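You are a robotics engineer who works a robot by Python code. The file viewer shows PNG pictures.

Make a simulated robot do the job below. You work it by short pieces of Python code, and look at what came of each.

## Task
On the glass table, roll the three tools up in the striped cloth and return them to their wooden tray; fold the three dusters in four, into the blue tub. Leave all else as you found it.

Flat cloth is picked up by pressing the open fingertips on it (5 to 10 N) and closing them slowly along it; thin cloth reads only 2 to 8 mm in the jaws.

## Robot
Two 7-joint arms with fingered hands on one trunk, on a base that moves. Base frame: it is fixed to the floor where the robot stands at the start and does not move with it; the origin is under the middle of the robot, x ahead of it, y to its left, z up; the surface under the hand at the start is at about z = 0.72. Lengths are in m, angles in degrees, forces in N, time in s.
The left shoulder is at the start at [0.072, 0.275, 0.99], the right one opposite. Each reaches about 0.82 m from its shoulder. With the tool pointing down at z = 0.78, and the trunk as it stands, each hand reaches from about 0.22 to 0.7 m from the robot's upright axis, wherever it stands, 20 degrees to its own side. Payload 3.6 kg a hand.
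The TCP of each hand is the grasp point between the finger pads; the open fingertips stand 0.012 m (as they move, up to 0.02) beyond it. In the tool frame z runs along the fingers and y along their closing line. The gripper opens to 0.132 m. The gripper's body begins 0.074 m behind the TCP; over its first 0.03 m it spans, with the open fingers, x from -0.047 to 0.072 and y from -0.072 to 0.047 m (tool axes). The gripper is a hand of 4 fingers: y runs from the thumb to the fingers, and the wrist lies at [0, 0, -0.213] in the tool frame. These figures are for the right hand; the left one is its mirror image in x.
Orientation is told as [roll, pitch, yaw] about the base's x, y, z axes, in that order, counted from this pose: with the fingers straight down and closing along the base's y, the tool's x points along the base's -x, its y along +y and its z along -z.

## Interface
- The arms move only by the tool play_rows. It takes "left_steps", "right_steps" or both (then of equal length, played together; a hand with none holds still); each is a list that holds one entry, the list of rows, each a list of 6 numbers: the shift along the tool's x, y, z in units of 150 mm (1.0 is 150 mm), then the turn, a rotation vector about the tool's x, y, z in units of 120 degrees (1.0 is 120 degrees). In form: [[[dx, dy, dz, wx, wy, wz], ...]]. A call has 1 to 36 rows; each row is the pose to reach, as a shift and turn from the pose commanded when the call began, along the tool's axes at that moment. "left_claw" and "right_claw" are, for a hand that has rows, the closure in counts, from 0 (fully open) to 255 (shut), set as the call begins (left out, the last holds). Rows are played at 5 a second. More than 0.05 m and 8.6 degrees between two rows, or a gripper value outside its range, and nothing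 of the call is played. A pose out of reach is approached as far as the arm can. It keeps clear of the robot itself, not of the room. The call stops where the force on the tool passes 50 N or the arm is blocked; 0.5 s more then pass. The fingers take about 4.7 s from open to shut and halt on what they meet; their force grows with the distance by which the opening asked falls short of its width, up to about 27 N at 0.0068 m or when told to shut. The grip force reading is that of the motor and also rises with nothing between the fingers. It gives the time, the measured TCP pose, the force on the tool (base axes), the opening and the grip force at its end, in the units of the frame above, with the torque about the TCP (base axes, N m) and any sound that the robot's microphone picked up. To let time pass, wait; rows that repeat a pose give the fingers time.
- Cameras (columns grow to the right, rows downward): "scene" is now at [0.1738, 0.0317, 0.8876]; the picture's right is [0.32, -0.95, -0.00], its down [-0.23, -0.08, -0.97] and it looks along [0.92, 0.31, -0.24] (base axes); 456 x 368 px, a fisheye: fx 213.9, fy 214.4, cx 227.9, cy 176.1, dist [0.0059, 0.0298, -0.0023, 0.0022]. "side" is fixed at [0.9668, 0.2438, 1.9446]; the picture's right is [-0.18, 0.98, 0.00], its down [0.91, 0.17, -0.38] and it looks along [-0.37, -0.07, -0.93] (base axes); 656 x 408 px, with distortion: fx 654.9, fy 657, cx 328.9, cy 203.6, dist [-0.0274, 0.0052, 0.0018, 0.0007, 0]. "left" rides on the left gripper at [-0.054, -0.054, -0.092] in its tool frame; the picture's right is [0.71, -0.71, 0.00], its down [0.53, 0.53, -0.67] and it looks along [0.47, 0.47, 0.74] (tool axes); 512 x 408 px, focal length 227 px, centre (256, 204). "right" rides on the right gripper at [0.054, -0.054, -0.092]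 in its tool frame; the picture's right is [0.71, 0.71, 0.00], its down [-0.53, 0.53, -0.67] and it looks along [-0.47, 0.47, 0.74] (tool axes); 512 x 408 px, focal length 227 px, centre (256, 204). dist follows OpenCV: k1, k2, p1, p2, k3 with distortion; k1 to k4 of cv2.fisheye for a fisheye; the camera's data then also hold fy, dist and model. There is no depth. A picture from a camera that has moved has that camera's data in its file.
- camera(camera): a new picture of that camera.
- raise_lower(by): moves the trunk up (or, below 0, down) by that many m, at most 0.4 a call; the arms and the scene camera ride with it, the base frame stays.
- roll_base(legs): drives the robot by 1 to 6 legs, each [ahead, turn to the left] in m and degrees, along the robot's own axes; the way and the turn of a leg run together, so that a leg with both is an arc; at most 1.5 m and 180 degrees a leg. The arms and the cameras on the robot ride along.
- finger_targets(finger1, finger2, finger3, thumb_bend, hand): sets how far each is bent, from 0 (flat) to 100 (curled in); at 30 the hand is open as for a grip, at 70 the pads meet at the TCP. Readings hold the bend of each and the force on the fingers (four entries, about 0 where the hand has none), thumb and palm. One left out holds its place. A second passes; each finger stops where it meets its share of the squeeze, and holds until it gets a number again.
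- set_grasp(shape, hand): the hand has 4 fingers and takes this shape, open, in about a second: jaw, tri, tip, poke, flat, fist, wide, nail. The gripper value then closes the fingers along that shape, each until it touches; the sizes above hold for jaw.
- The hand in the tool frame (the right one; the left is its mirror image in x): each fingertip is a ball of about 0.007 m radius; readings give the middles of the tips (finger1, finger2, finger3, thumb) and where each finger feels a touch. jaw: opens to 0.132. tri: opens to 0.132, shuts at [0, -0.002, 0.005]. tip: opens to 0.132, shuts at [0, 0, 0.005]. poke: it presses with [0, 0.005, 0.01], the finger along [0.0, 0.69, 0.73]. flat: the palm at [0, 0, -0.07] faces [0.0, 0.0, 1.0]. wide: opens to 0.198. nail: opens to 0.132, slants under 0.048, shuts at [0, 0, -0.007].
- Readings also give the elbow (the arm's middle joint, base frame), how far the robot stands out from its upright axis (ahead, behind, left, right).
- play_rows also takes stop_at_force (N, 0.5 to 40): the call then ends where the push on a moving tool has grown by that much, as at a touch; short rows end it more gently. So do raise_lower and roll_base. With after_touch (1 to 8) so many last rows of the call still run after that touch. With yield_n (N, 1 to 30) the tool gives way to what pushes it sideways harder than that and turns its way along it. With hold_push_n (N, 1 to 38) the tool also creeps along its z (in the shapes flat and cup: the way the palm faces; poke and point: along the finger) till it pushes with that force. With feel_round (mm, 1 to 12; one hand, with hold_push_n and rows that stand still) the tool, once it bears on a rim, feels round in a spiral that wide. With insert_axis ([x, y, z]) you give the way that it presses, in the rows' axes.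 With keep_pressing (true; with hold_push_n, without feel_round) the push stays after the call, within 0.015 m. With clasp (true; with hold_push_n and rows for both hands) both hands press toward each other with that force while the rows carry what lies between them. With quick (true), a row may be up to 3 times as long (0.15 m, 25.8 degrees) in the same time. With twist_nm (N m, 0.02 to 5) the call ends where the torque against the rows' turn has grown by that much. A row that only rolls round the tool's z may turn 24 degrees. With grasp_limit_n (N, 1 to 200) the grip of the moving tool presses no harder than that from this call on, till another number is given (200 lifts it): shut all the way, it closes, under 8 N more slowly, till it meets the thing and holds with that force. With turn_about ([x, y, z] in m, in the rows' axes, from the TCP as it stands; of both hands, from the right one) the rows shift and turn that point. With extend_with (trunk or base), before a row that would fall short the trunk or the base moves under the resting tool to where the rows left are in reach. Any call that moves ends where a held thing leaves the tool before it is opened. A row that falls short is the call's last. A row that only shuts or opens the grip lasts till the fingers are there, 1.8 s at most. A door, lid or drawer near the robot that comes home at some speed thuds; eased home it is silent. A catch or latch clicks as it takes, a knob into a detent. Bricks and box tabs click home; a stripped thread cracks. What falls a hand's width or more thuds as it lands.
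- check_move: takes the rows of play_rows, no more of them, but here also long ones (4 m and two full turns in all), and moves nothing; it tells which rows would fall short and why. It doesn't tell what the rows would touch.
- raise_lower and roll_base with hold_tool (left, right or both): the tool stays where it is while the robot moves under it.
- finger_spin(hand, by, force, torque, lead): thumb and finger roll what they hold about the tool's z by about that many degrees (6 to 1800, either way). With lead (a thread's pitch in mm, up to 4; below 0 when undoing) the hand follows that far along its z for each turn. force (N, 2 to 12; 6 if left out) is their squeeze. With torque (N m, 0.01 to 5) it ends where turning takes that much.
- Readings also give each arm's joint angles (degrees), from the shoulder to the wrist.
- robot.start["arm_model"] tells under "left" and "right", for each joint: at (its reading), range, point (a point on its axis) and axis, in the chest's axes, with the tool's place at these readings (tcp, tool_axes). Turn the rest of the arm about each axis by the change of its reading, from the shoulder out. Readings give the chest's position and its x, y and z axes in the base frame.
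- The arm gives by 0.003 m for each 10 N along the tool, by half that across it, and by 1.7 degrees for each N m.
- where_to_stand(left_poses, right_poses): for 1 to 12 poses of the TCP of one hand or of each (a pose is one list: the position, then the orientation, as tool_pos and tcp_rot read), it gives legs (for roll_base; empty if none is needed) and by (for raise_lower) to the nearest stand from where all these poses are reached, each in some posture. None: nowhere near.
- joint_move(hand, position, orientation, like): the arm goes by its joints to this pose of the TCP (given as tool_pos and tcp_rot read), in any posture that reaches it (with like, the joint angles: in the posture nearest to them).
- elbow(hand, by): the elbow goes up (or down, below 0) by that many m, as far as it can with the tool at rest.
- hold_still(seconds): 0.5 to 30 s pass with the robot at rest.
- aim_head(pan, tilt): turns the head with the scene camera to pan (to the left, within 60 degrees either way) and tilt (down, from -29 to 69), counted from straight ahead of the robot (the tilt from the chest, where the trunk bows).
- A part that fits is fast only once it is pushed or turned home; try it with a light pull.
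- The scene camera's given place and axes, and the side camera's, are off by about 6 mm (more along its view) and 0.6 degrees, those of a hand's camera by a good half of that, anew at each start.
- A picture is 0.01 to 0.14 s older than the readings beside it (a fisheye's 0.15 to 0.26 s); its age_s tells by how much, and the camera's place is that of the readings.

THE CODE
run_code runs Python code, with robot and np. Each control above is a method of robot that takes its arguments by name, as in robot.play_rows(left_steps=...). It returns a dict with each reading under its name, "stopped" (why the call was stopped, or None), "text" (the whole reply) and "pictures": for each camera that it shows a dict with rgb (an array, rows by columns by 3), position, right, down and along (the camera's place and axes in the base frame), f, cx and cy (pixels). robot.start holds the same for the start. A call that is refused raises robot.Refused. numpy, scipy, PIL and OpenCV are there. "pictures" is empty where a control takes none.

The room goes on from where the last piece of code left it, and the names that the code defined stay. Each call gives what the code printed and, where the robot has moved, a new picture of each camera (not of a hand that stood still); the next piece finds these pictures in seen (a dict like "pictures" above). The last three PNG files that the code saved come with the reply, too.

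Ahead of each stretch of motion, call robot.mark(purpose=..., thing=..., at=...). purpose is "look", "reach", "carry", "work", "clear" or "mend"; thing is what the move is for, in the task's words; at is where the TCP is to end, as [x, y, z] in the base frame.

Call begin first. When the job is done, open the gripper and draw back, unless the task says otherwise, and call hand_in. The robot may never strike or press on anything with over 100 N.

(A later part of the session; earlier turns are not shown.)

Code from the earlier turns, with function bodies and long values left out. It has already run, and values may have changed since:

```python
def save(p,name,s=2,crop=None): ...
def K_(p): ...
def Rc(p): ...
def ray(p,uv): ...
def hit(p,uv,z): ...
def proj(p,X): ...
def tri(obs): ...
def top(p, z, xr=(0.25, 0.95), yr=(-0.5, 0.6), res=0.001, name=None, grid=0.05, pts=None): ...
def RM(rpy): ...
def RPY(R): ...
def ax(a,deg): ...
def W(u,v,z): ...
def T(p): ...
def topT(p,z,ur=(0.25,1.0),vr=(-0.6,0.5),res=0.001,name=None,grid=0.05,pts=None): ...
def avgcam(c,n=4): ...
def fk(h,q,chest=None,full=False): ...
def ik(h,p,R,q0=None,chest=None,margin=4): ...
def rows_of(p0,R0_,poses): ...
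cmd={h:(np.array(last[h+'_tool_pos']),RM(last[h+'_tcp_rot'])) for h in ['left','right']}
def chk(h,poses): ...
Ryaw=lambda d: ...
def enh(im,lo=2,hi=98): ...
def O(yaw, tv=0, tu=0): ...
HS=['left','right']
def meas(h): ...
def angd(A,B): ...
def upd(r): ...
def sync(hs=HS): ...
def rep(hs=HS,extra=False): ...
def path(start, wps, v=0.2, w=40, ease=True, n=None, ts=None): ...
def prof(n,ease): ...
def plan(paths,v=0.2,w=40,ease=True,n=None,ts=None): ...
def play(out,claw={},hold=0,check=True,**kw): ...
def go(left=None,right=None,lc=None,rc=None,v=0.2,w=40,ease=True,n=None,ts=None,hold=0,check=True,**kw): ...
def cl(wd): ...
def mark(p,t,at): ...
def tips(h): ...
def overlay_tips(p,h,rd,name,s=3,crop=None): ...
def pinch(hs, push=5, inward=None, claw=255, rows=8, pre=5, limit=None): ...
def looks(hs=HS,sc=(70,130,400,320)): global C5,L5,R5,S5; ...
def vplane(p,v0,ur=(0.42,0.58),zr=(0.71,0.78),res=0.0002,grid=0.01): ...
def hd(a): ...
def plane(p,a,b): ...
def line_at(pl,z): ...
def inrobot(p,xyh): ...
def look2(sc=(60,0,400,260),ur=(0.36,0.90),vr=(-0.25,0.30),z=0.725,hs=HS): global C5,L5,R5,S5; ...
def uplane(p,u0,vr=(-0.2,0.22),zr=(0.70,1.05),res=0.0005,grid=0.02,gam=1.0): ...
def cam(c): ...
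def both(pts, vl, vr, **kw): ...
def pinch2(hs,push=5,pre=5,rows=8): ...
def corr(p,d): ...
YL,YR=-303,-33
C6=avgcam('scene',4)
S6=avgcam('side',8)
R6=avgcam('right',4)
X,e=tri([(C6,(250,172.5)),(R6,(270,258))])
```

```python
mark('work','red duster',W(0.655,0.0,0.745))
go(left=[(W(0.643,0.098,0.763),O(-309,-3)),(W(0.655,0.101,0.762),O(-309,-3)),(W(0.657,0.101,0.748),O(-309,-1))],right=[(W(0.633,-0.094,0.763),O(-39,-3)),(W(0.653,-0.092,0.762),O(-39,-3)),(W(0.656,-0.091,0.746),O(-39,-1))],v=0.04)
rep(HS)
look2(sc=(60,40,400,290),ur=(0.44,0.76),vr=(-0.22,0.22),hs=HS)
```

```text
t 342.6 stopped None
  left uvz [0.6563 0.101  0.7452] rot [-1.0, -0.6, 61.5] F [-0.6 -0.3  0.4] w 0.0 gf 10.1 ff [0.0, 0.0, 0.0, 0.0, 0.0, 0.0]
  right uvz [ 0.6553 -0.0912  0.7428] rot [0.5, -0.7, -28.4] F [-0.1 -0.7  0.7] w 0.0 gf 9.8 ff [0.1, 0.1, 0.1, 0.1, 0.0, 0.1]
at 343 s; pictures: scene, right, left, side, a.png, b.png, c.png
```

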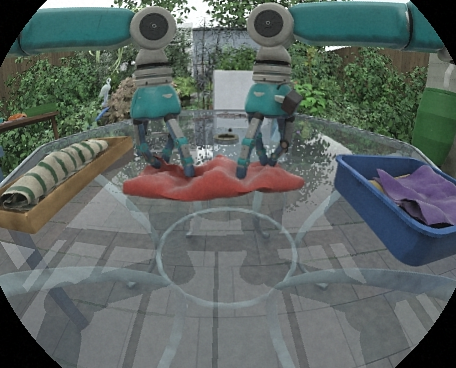

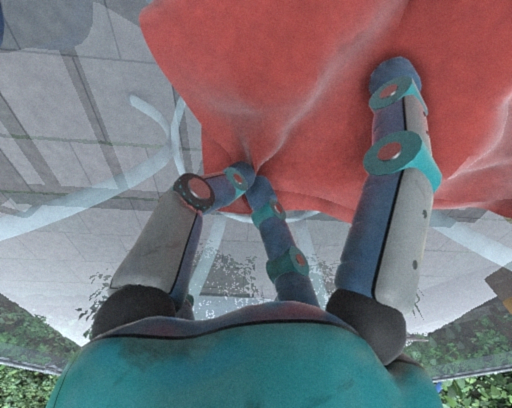

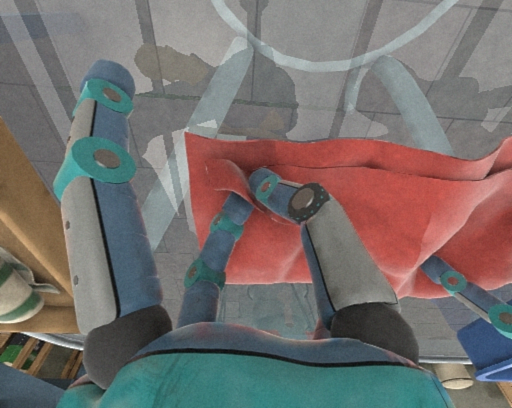

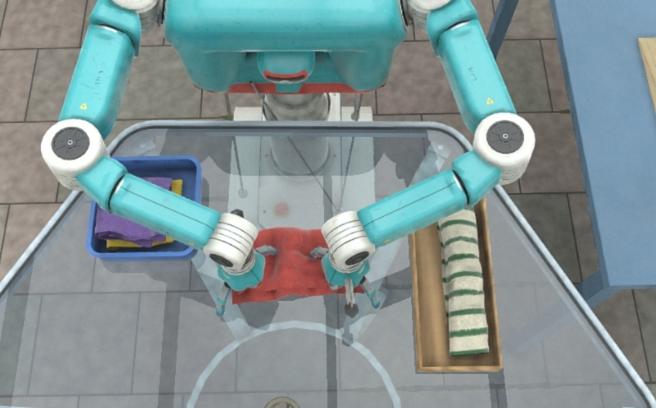

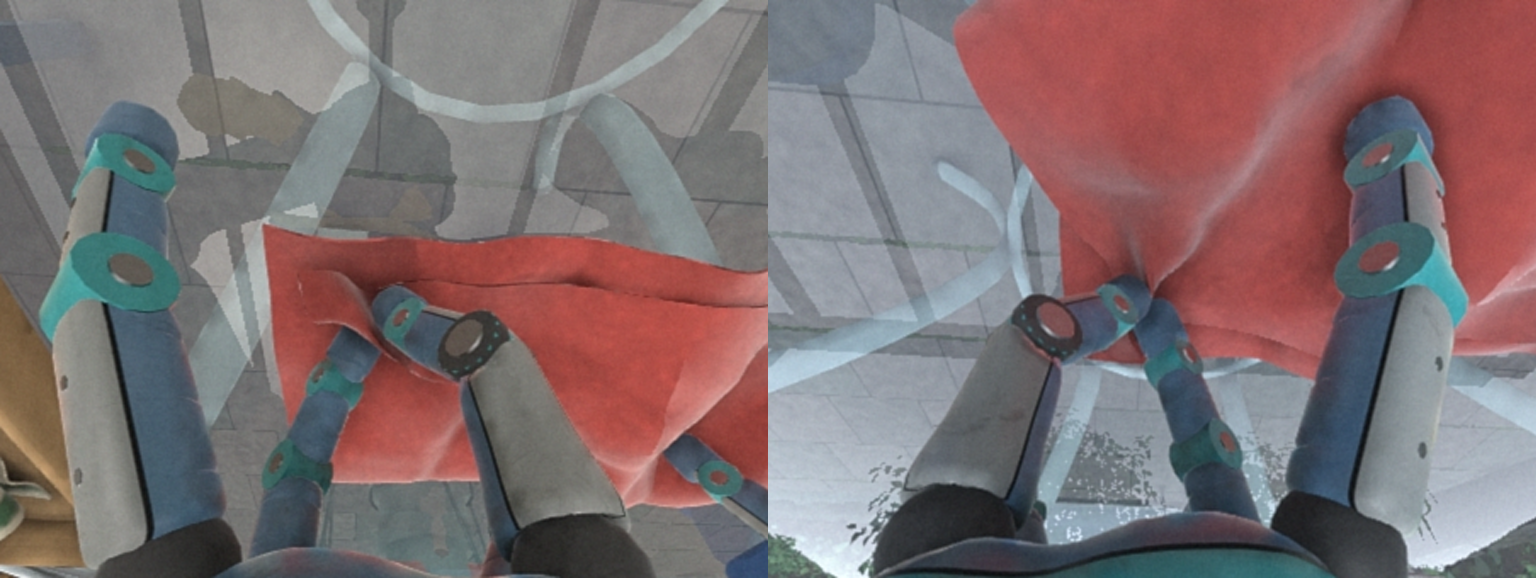

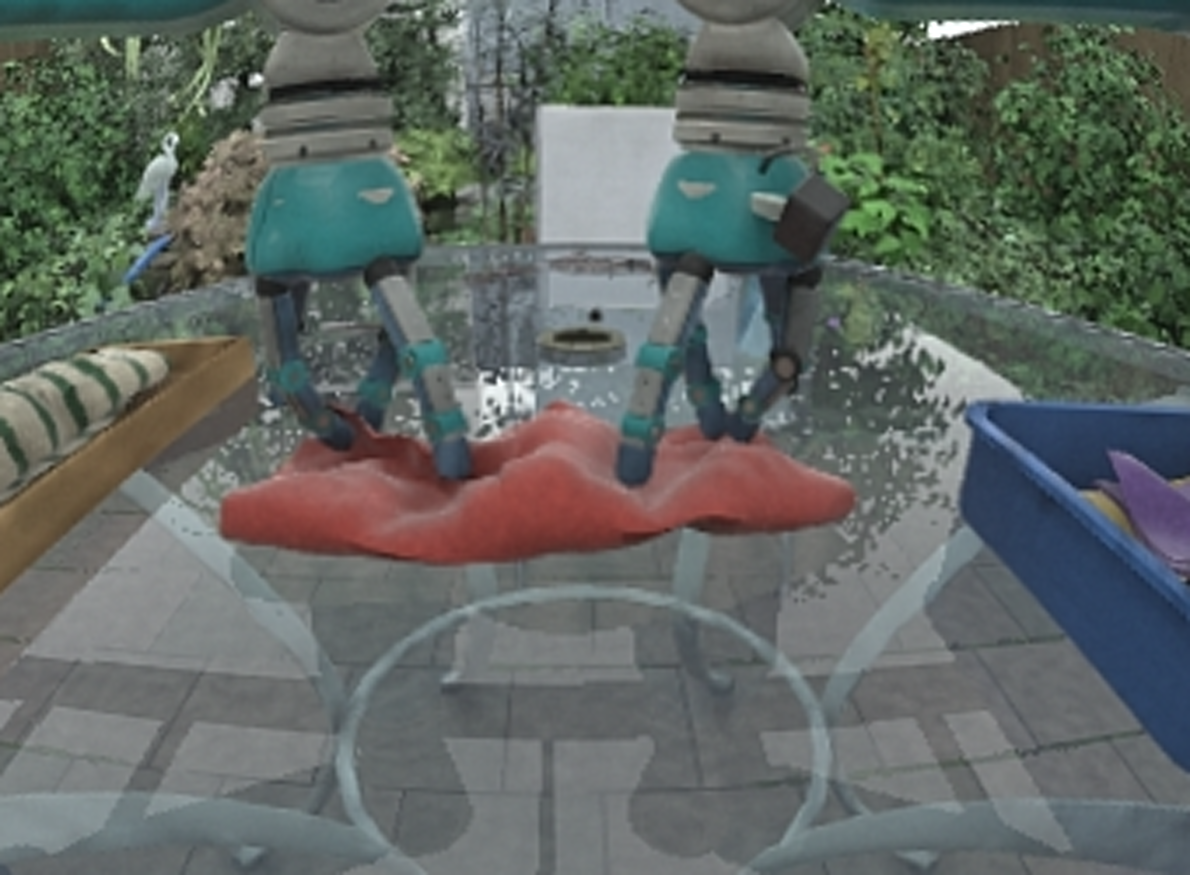

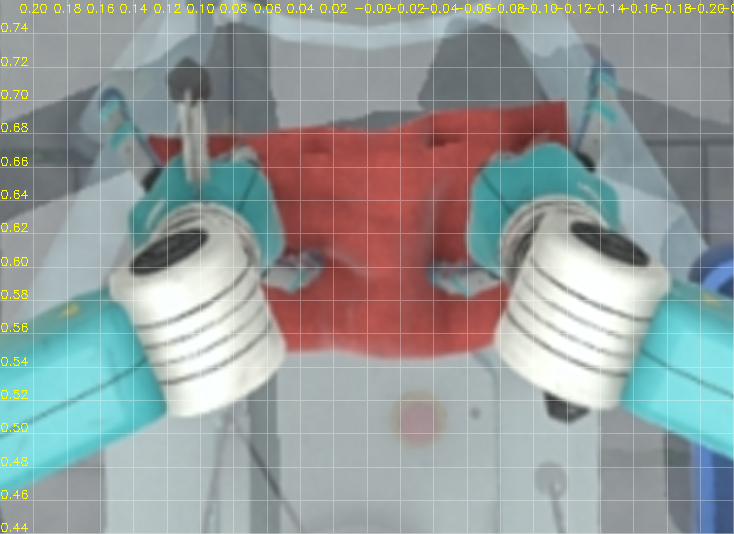

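```python
mark('work','red duster',W(0.66,0.0,0.748))
go(left=[(W(0.659,0.107,0.750),O(-311,-1))],right=[(W(0.662,-0.096,0.748),O(-41,-1))],v=0.03)
rep(HS)
mark('clear','red duster',W(0.66,0.0,0.80))
go(left=[cmd['left']],right=[cmd['right']],lc=cl(0.036),rc=cl(0.036),n=3)
go(left=[(W(0.662,0.110,0.778),O(-311,-1)),(W(0.62,0.17,0.83),O(-293)),(W(0.55,0.22,0.87),O(-265))],right=[(W(0.665,-0.099,0.778),O(-41,-1)),(W(0.655,-0.088,0.803),O(-28)),(W(0.635,-0.055,0.808),O(-10))],v=0.12)
rep(HS)
look2(sc=(60,40,400,290),ur=(0.44,0.76),vr=(-0.22,0.22),hs=HS)
```

```text
t 343.5 stopped None
  left uvz [0.658  0.107  0.7472] rot [-0.8, -0.5, 59.3] F [-0.3 -0.2  0.4] w 0.0 gf 10.2 ff [0.0, 0.0, 0.0, 0.0, 0.1, 0.0]
  right uvz [ 0.6611 -0.0962  0.7448] rot [0.3, -0.6, -30.6] F [-0.1 -0.6  0.4] w 0.0 gf 9.8 ff [0.0, 0.0, 0.1, 0.0, 0.0, 0.0]
t 347.7 stopped None
  left uvz [0.5492 0.2209 0.8681] rot [-0.1, 0.3, 105.3] F [-0.2 -0.5  0.7] w 0.0359 gf 0.1 ff [0.0, 0.1, 0.0, 0.0, 0.0, 0.1]
  right uvz [ 0.6347 -0.0555  0.805 ] rot [-0.4, 0.3, 0.5] F [ 0.2 -0.5  0.3] w 0.0383 gf 0.1 ff [0.1, 0.1, 0.0, 0.0, 0.0, 0.0]
at 348 s; pictures: scene, right, left, side, a.png, b.png, c.png
```

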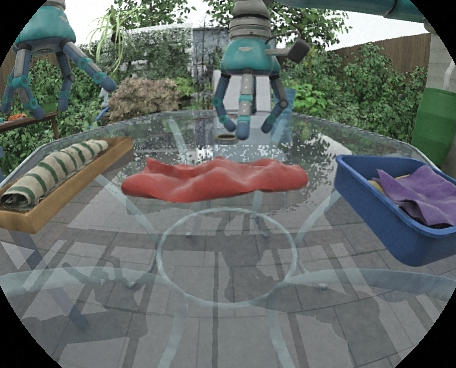

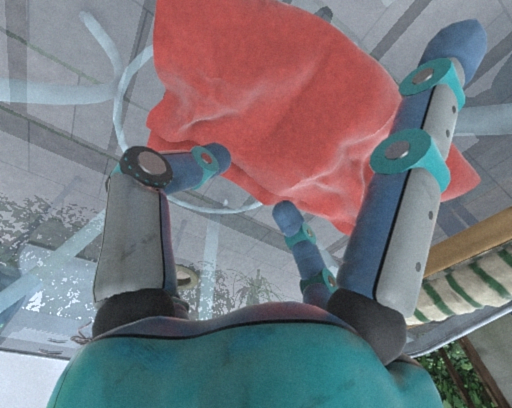

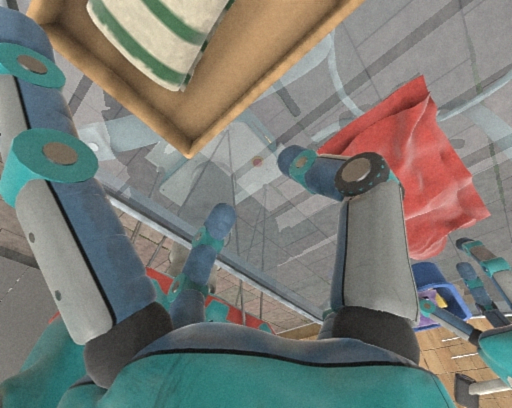

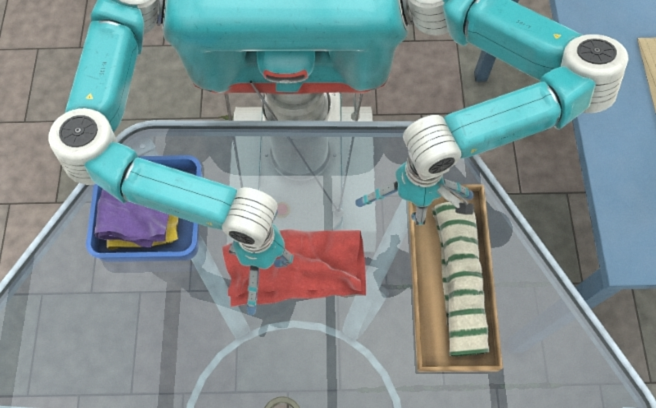

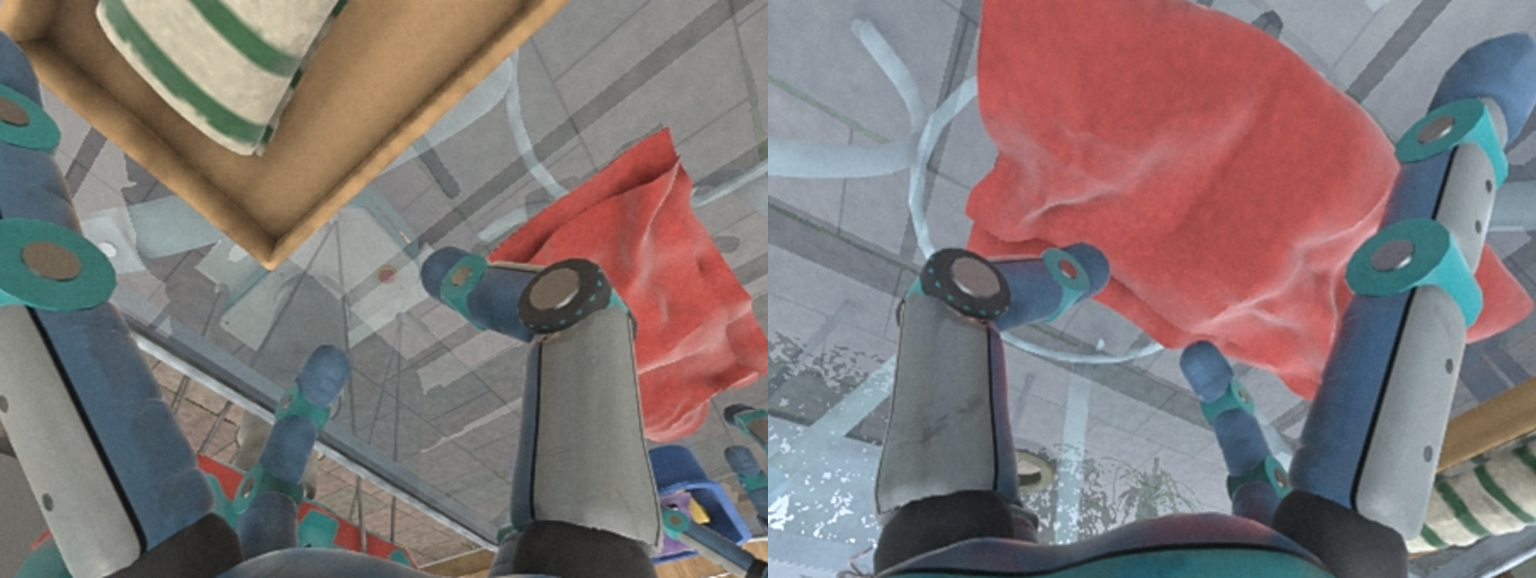

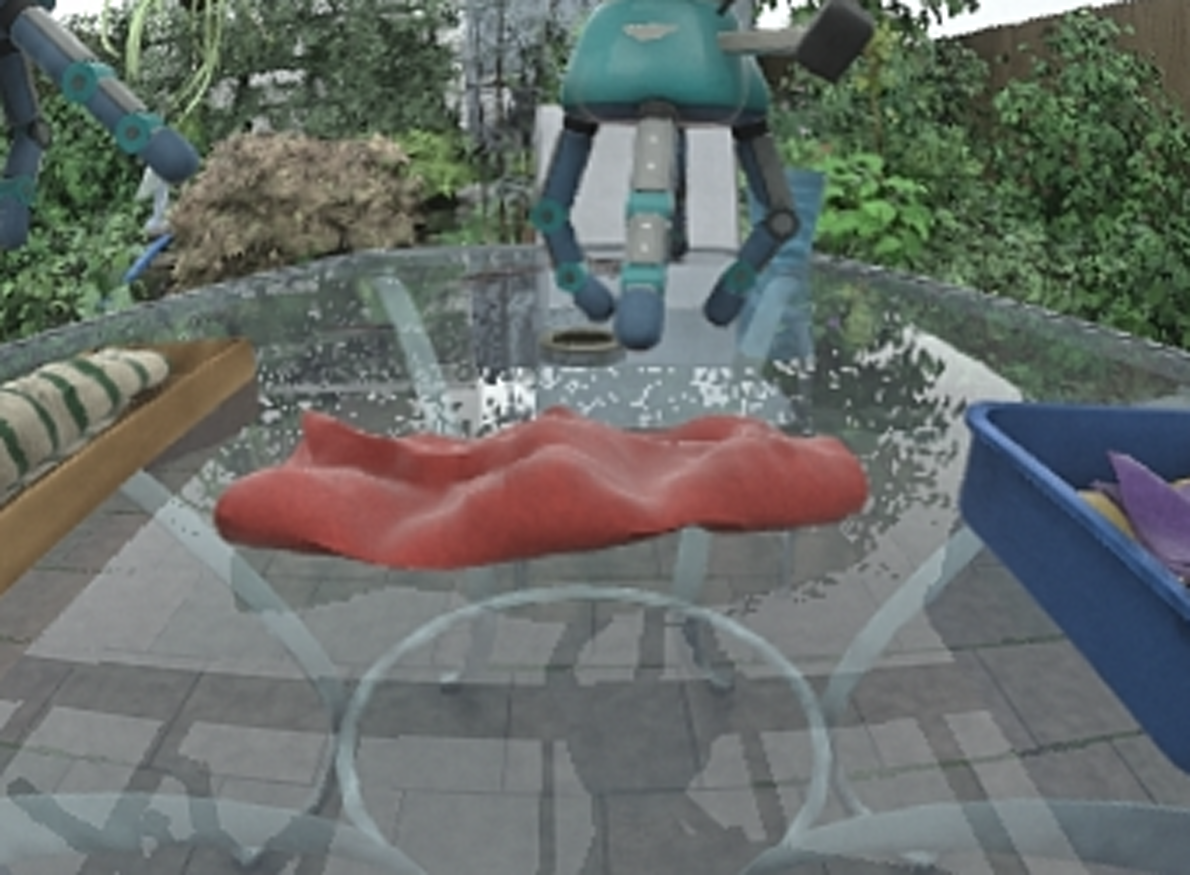

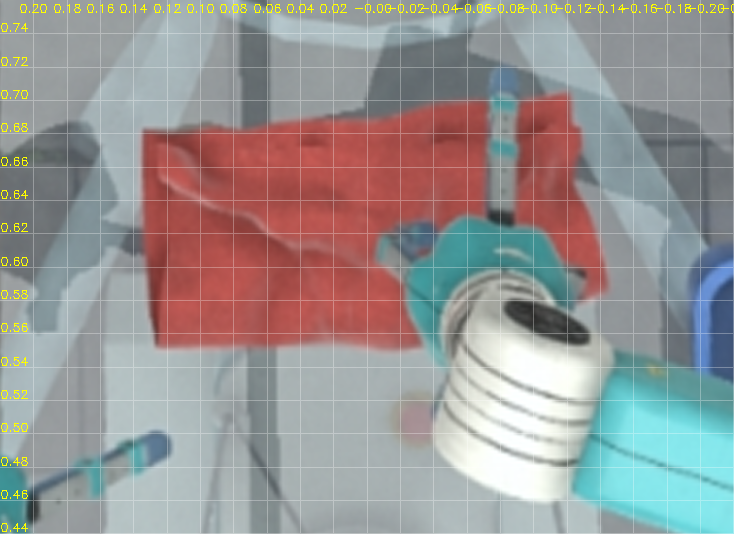

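```python
mark('reach','red duster',W(0.618,-0.004,0.732))
go(right=[(W(0.621,-0.010,0.785),O(4)),(W(0.618,-0.004,0.739),O(6))],rc=cl(0.062),v=0.09)
play({'right':[cmd['right']]*6},hold_push_n=6,keep_pressing=True,check=False); rep(['right'])
mark('work','red duster',W(0.618,-0.004,0.73))
r=play({'right':[cmd['right']]*4},{'right':255},hold_push_n=7,check=False); rep(['right'],True)
look2(sc=(60,40,400,290),ur=(0.44,0.76),vr=(-0.22,0.22),hs=['right'])
```

```text
t 351.2 stopped None
  right uvz [ 0.6173 -0.0044  0.7314] rot [-0.1, 0.2, 16.5] F [ 0.1 -0.8  6.6] w 0.0608 gf 0.1 ff [0.0, 0.0, 0.0, 0.0, 0.0, 0.0]
t 355.1 stopped None
  right uvz [ 0.6173 -0.0044  0.7318] rot [-0.1, 0.2, 16.5] F [-0.3 -1.5  7.2] w 0.0 gf 10.3 ff [0.0, 0.0, 0.0, 0.0, 0.1, 0.0]
    tips [[0.0794, -0.0008, 0.0021], [0.0001, 0.0072, 0.0052], [-0.0826, -0.0002, 0.0026], [-0.0008, -0.0063, 0.0056]] bend [22.0, 69.0, 20.0, 70.0] q [95.5, 21.1, -79.5, 77.7, 90.2, -83.4, -20.3]
at 355 s; pictures: scene, right, side, a.png, b.png, c.png
```

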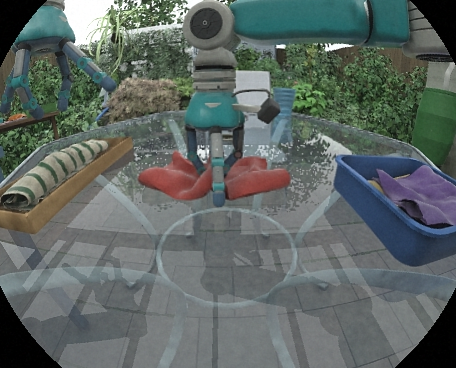

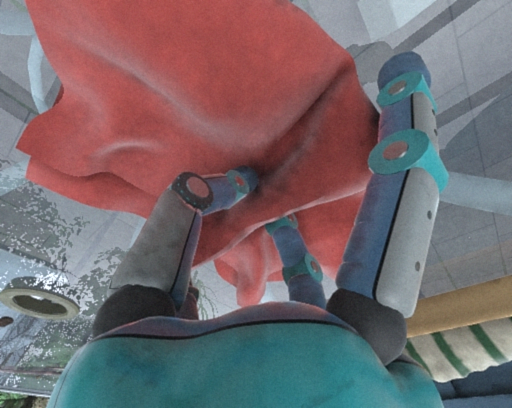

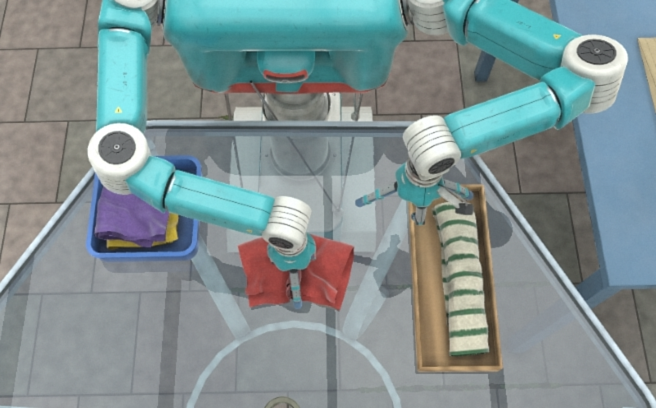

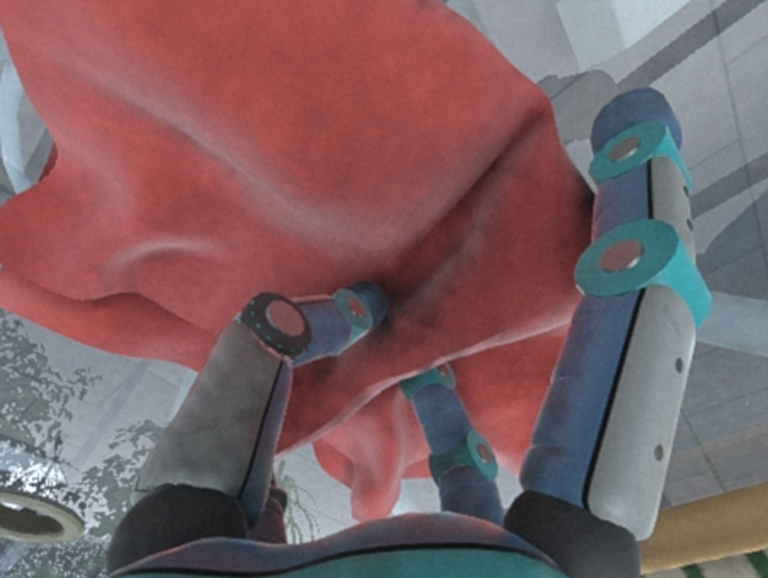

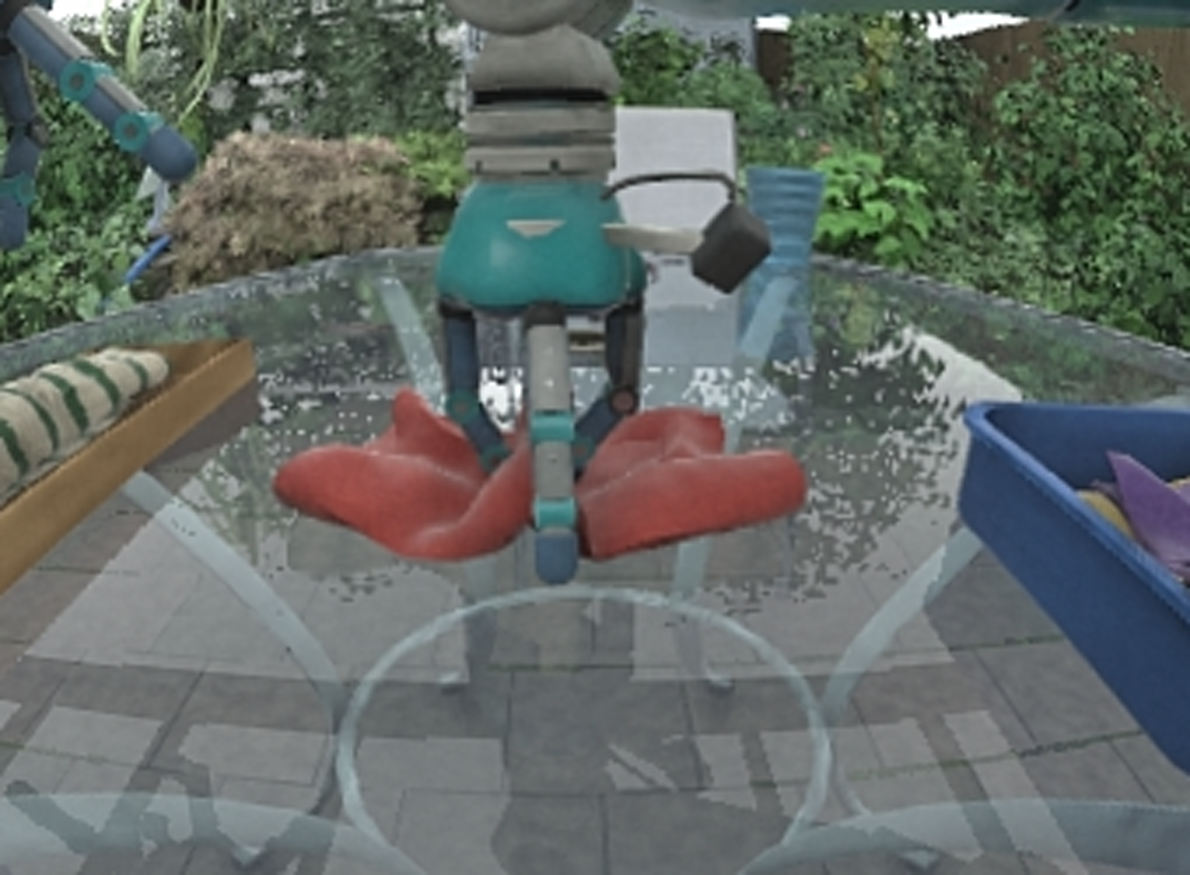

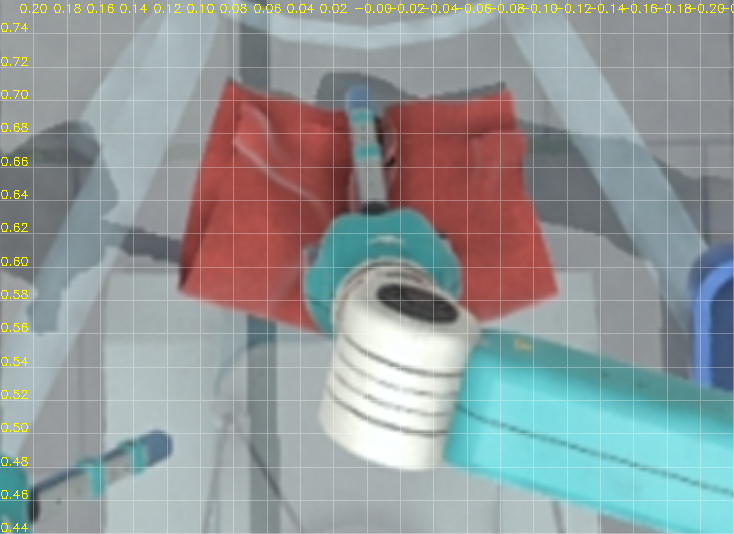

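```python
mark('carry','red duster',W(0.518,-0.09,0.87))
go(right=[(W(0.618,-0.004,0.78),O(6)),(W(0.607,-0.012,0.835),O(4)),(W(0.56,-0.045,0.864),O(2)),(W(0.518,-0.09,0.87),O(0))],v=0.09)
rep(['right'],True); look2(sc=(130,0,456,280),ur=(0.36,0.66),vr=(-0.45,0.1),hs=['right'])
```

```text
t 358.4 stopped None
  right uvz [ 0.5177 -0.0903  0.8669] rot [0.1, 0.1, 10.5] F [-0.  -0.6  0. ] w 0.0 gf 10.1 ff [0.1, 0.0, 0.0, 0.0, 0.1, 0.0]
    tips [[0.0758, 0.0001, 0.0044], [0.0001, 0.0072, 0.0052], [-0.0795, 0.0, 0.0029], [-0.0008, -0.0063, 0.0056]] bend [27.0, 69.0, 21.0, 70.0] q [102.6, 43.7, -68.1, 113.0, 103.8, -93.1, 2.2]
at 359 s; pictures: scene, right, side, a.png, b.png, c.png
```

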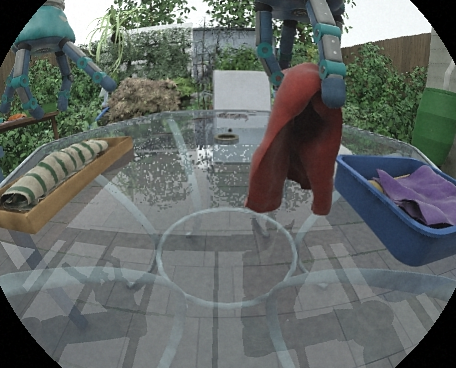

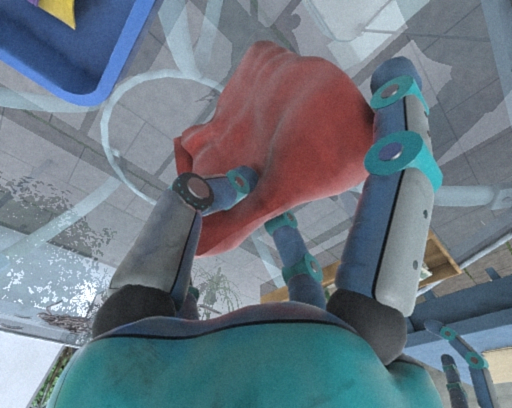

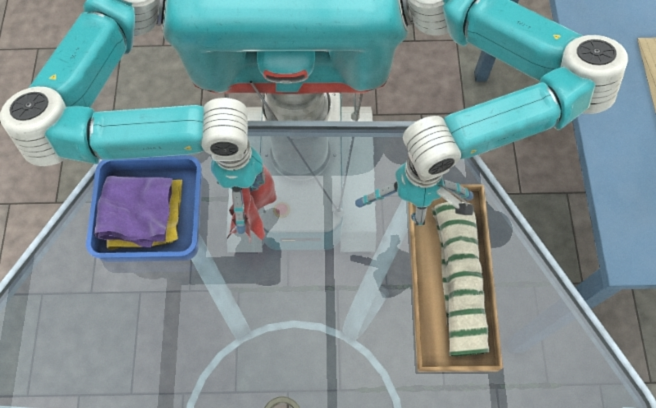

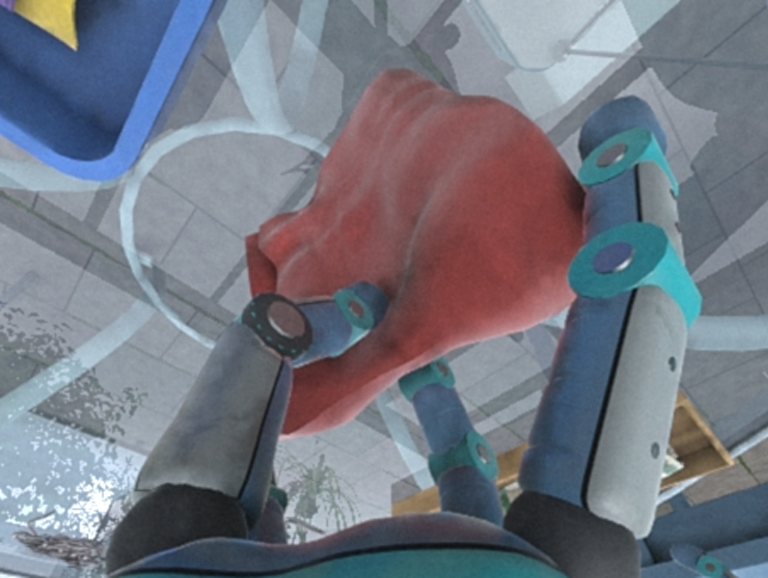

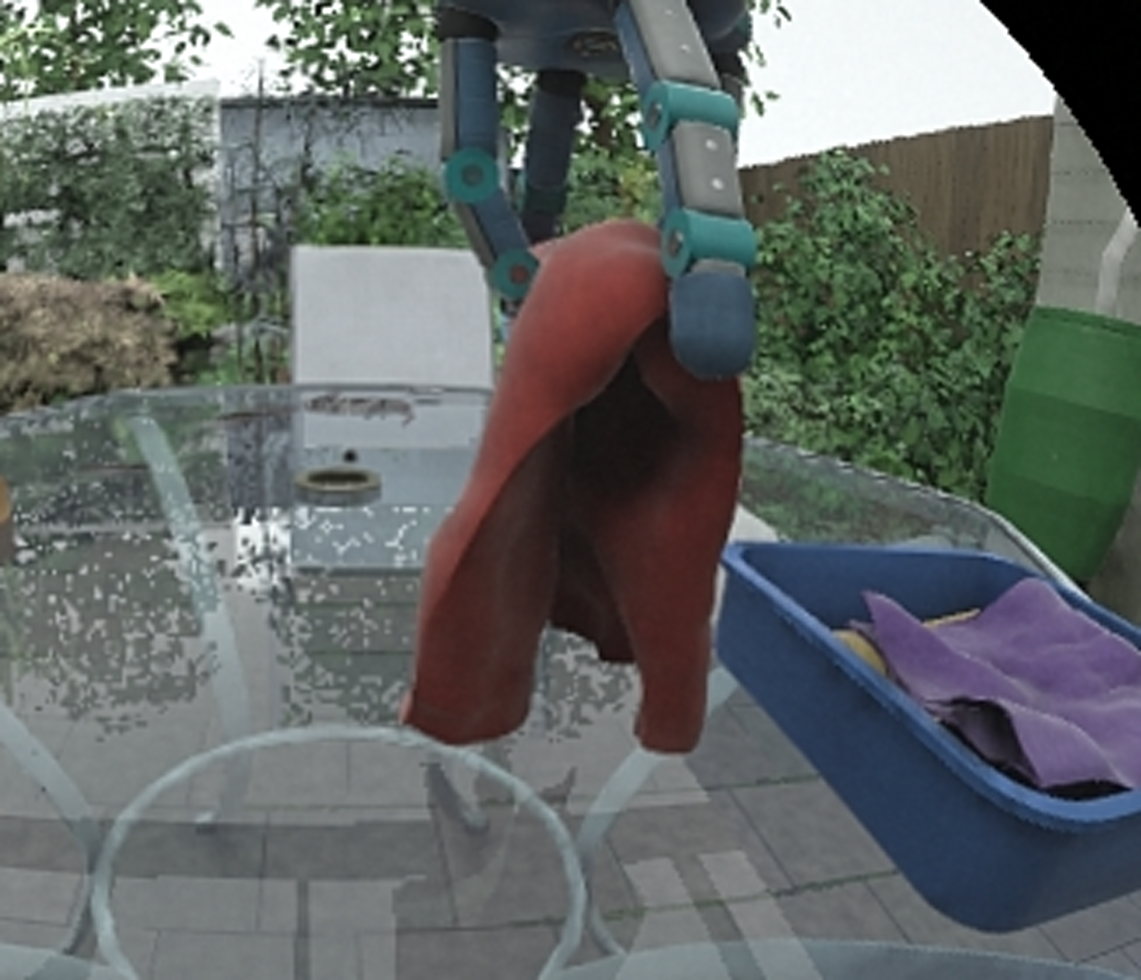

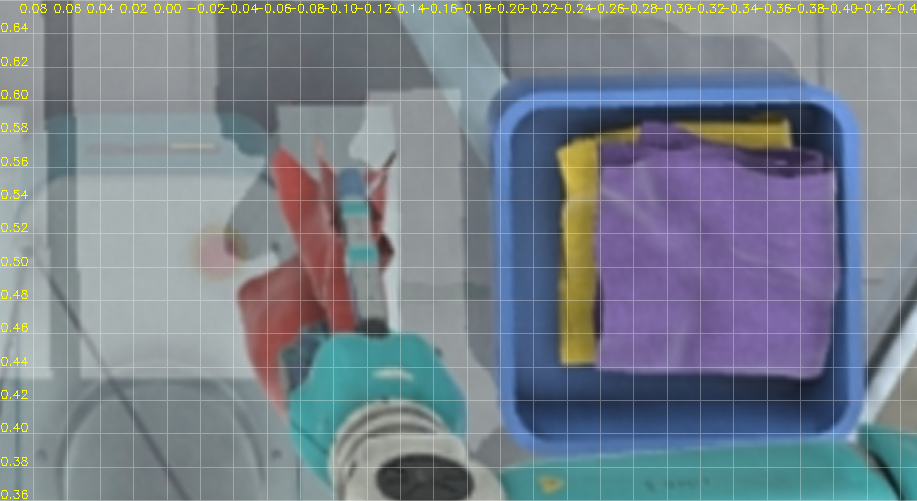

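```python
mark('carry','red duster',W(0.514,-0.328,0.808))
go(right=[(W(0.516,-0.185,0.852),O(0,0,-16)),(W(0.515,-0.25,0.829),O(0,0,-32)),(W(0.514,-0.298,0.814),O(0,0,-43)),(W(0.514,-0.328,0.808),O(0,0,-47))],v=0.10)
rep(['right'],True); look2(sc=(290,80,456,270),ur=(0.36,0.66),vr=(-0.48,-0.12),hs=['right'])
S6=avgcam('side',8); save(S6,'c.png',7,(85,150,205,265))
```

```text
t 362.4 stopped None
  right uvz [ 0.5142 -0.3286  0.8057] rot [46.7, 0.3, 10.1] F [-0.2 -0.5 -0.2] w 0.0 gf 9.8 ff [0.0, 0.0, 0.0, 0.0, 0.0, 0.1]
    tips [[0.0758, 0.0001, 0.0044], [0.0001, 0.0072, 0.0052], [-0.0816, 0.0, 0.0021], [0.0003, -0.0063, 0.0052]] bend [27.0, 69.0, 20.0, 70.0] q [45.4, 101.4, -49.2, 116.5, 144.5, -56.4, -81.5]
at 362 s; pictures: scene, right, side, a.png, b.png, c.png
```

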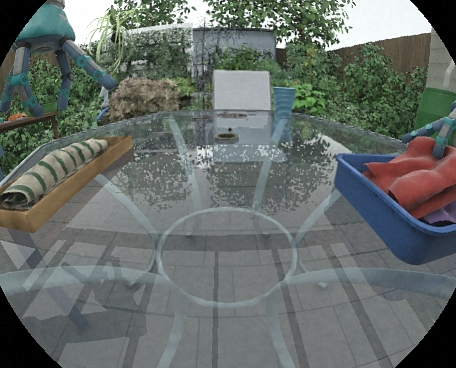

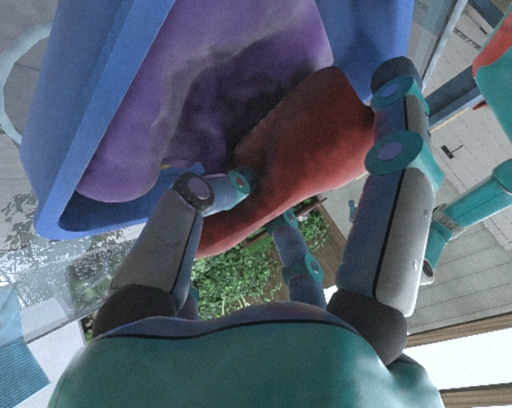

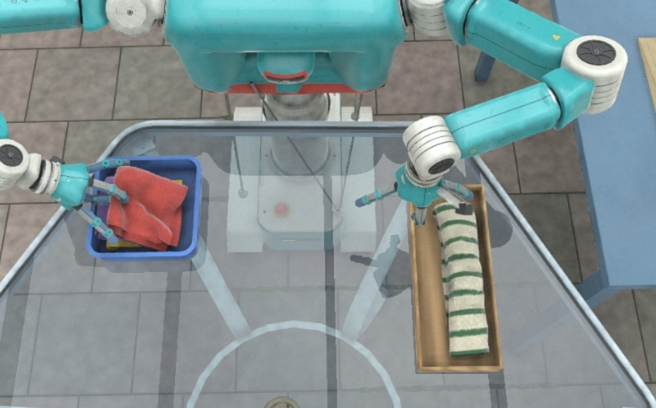

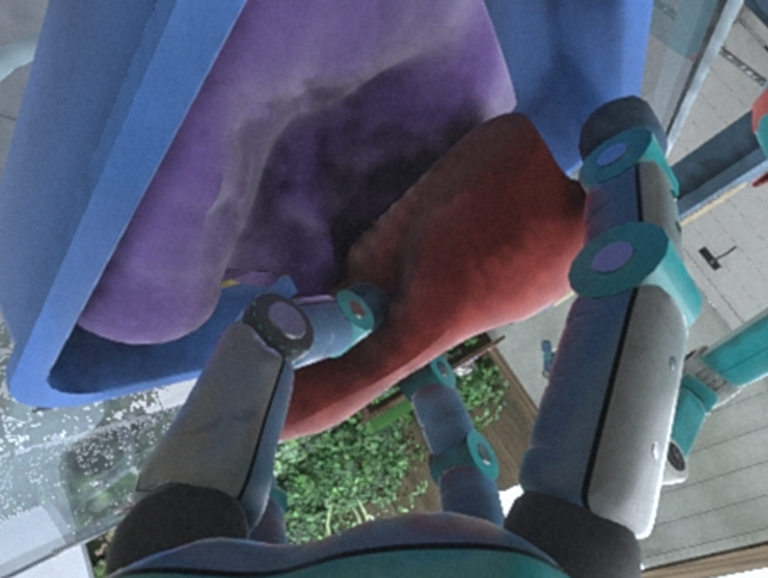

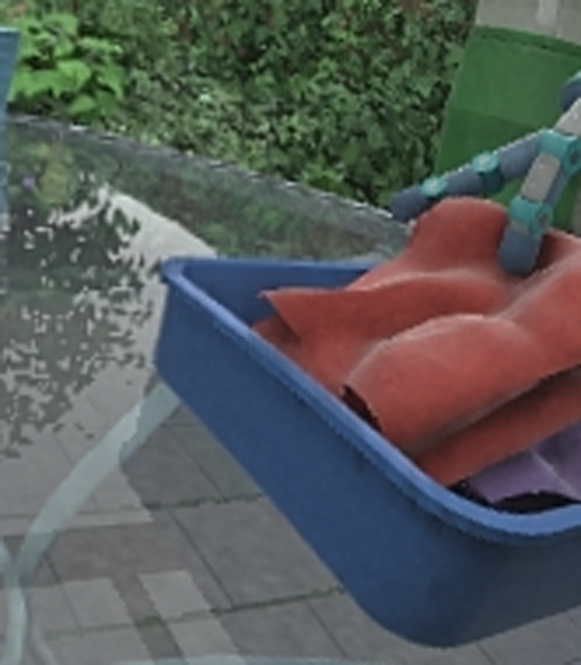

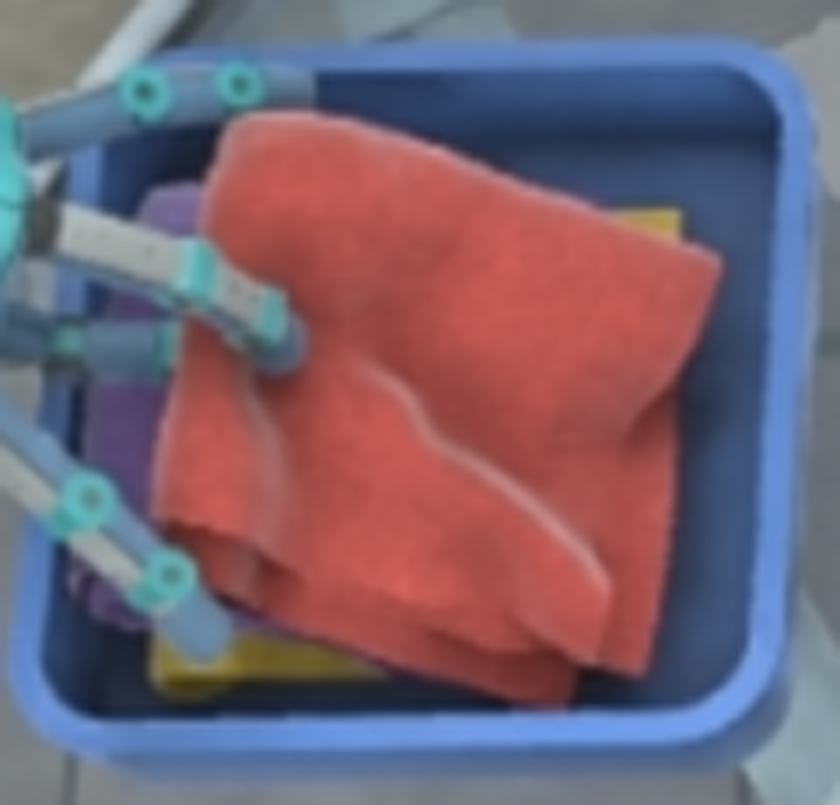

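```python
mark('clear','red duster',W(0.515,-0.33,0.86))
go(right=[(W(0.515,-0.329,0.806),O(0,0,-47))],rc=cl(0.036),n=3)
go(right=[(W(0.515,-0.352,0.826),O(0,0,-44)),(W(0.517,-0.345,0.865),O(0,0,-25))],v=0.09)
rep(['right'],True); look2(sc=(290,80,456,270),ur=(0.36,0.66),vr=(-0.48,-0.12),hs=['right'])
S6=avgcam('side',8); save(S6,'c.png',7,(85,150,205,265))
```

```text
t 365.8 stopped None
  right uvz [ 0.5169 -0.3453  0.8623] rot [24.9, 0.1, 10.5] F [ 0.2 -0.5  0.6] w 0.0378 gf 0.1 ff [0.0, 0.0, 0.0, 0.0, 0.1, 0.0]
    tips [[0.0941, 0.0009, -0.0072], [0.0003, 0.0249, 0.0047], [-0.0952, -0.0006, -0.0098], [0.0, -0.0247, 0.0058]] bend [7.0, 59.0, 6.0, 58.0] q [62.0, 100.8, -45.8, 119.9, 124.8, -74.0, -54.7]
at 366 s; pictures: scene, right, side, a.png, b.png, c.png
```

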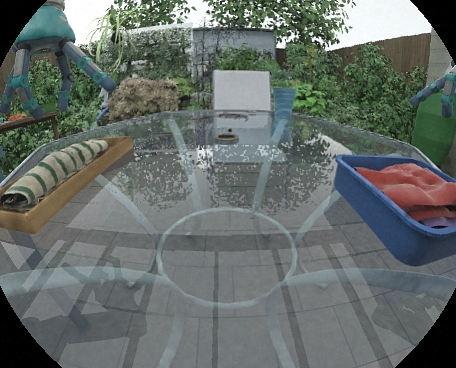

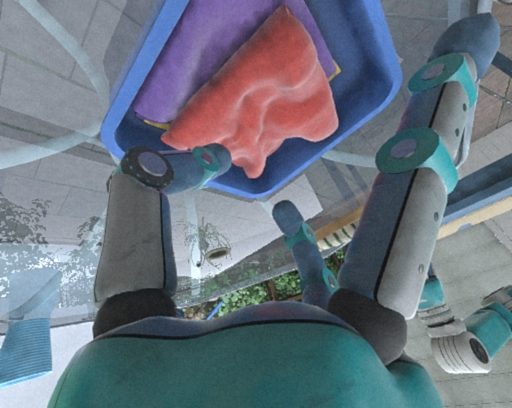

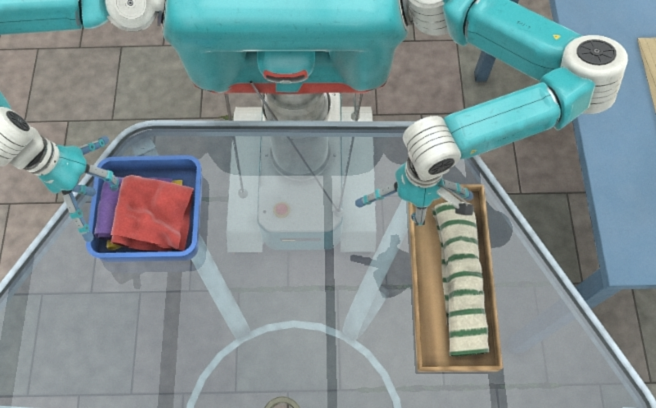

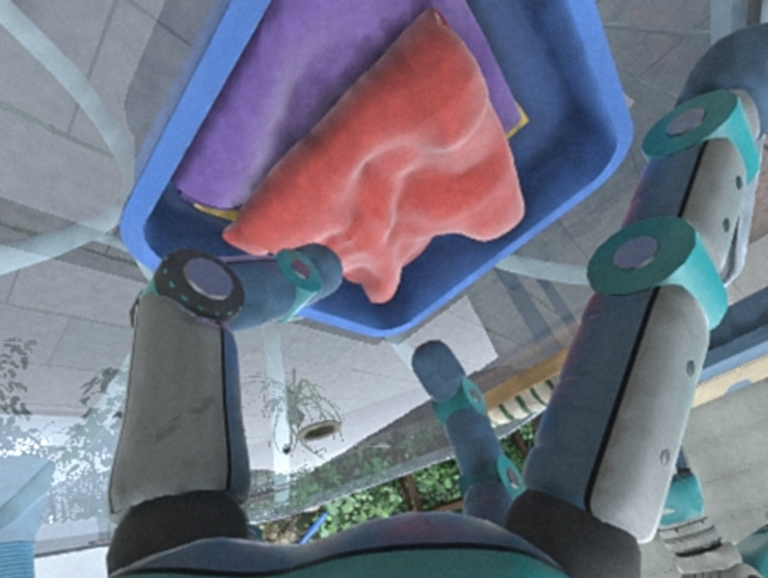

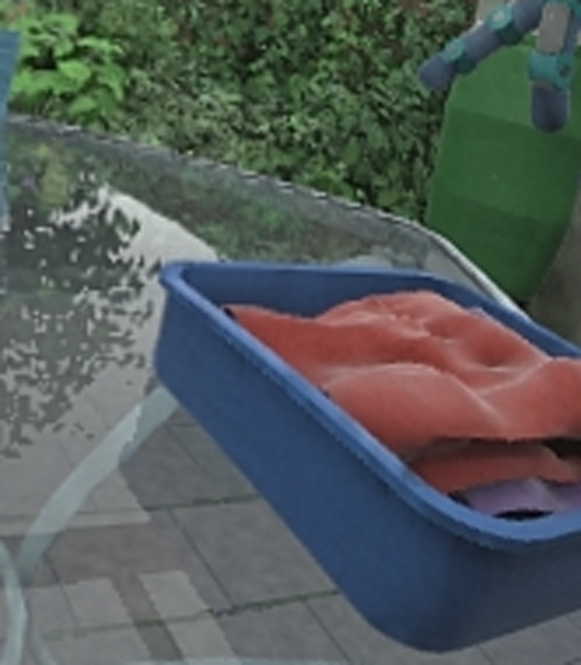

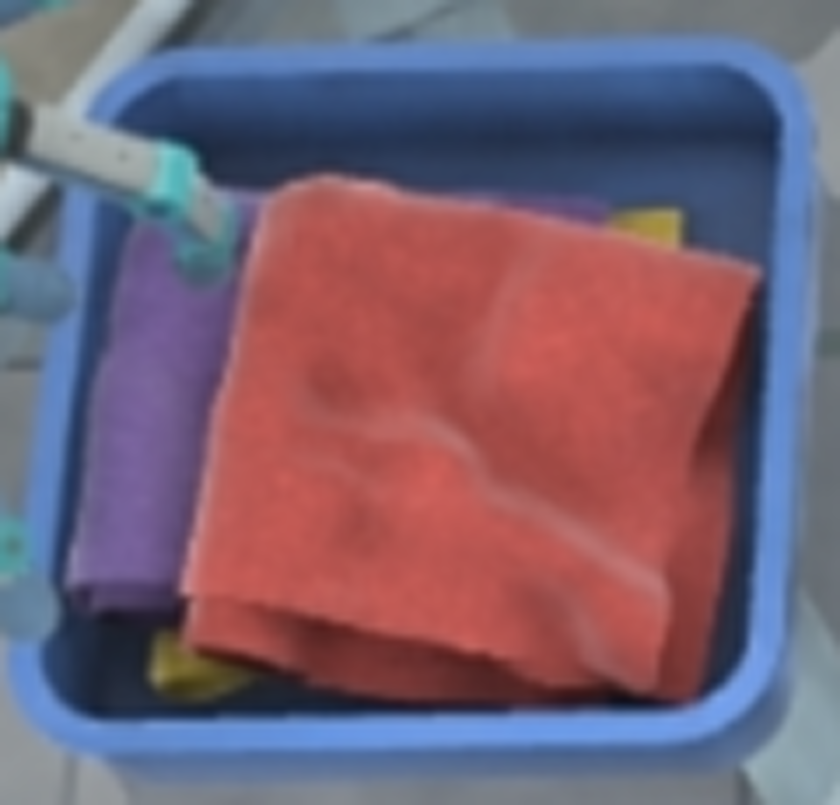

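```python
R6=avgcam('right',6); C6=avgcam('scene',6); S6=avgcam('side',8)
Sr=corr(S6,(-0.006,-0.003,0))
def rp(x,y): return (30+x/1.7,y/1.7)
def sp(x,y): return (85+x/7,150+y/7)
for nm,a,b in [('fold far',rp(225,233),sp(187,600)),('fold near',rp(435,10),sp(290,185)),('end near',rp(523,215),sp(758,268)),('ear',rp(382,300),sp(662,600)),('purple fold far',rp(178,190),sp(72,580)),('yellow near',rp(527,120),sp(682,208))]:
    X,e=tri([(R6,a),(Sr,b)]); print(nm,np.round(T(X),3),e)
save(R6,'a.png',4,(90,0,410,220))
```

```text
fold far [ 0.574 -0.355  0.767] [np.float64(0.0014), np.float64(0.0014)]
fold near [ 0.449 -0.342  0.763] [np.float64(0.0019), np.float64(0.0019)]
end near [ 0.471 -0.206  0.759] [np.float64(0.0001), np.float64(0.0001)]
ear [ 0.575 -0.228  0.759] [np.float64(0.0051), np.float64(0.0051)]
purple fold far [ 0.566 -0.384  0.766] [np.float64(0.0024), np.float64(0.0024)]
yellow near [ 0.439 -0.237  0.729] [np.float64(0.0), np.float64(0.0)]
at 366 s; pictures: a.png
```

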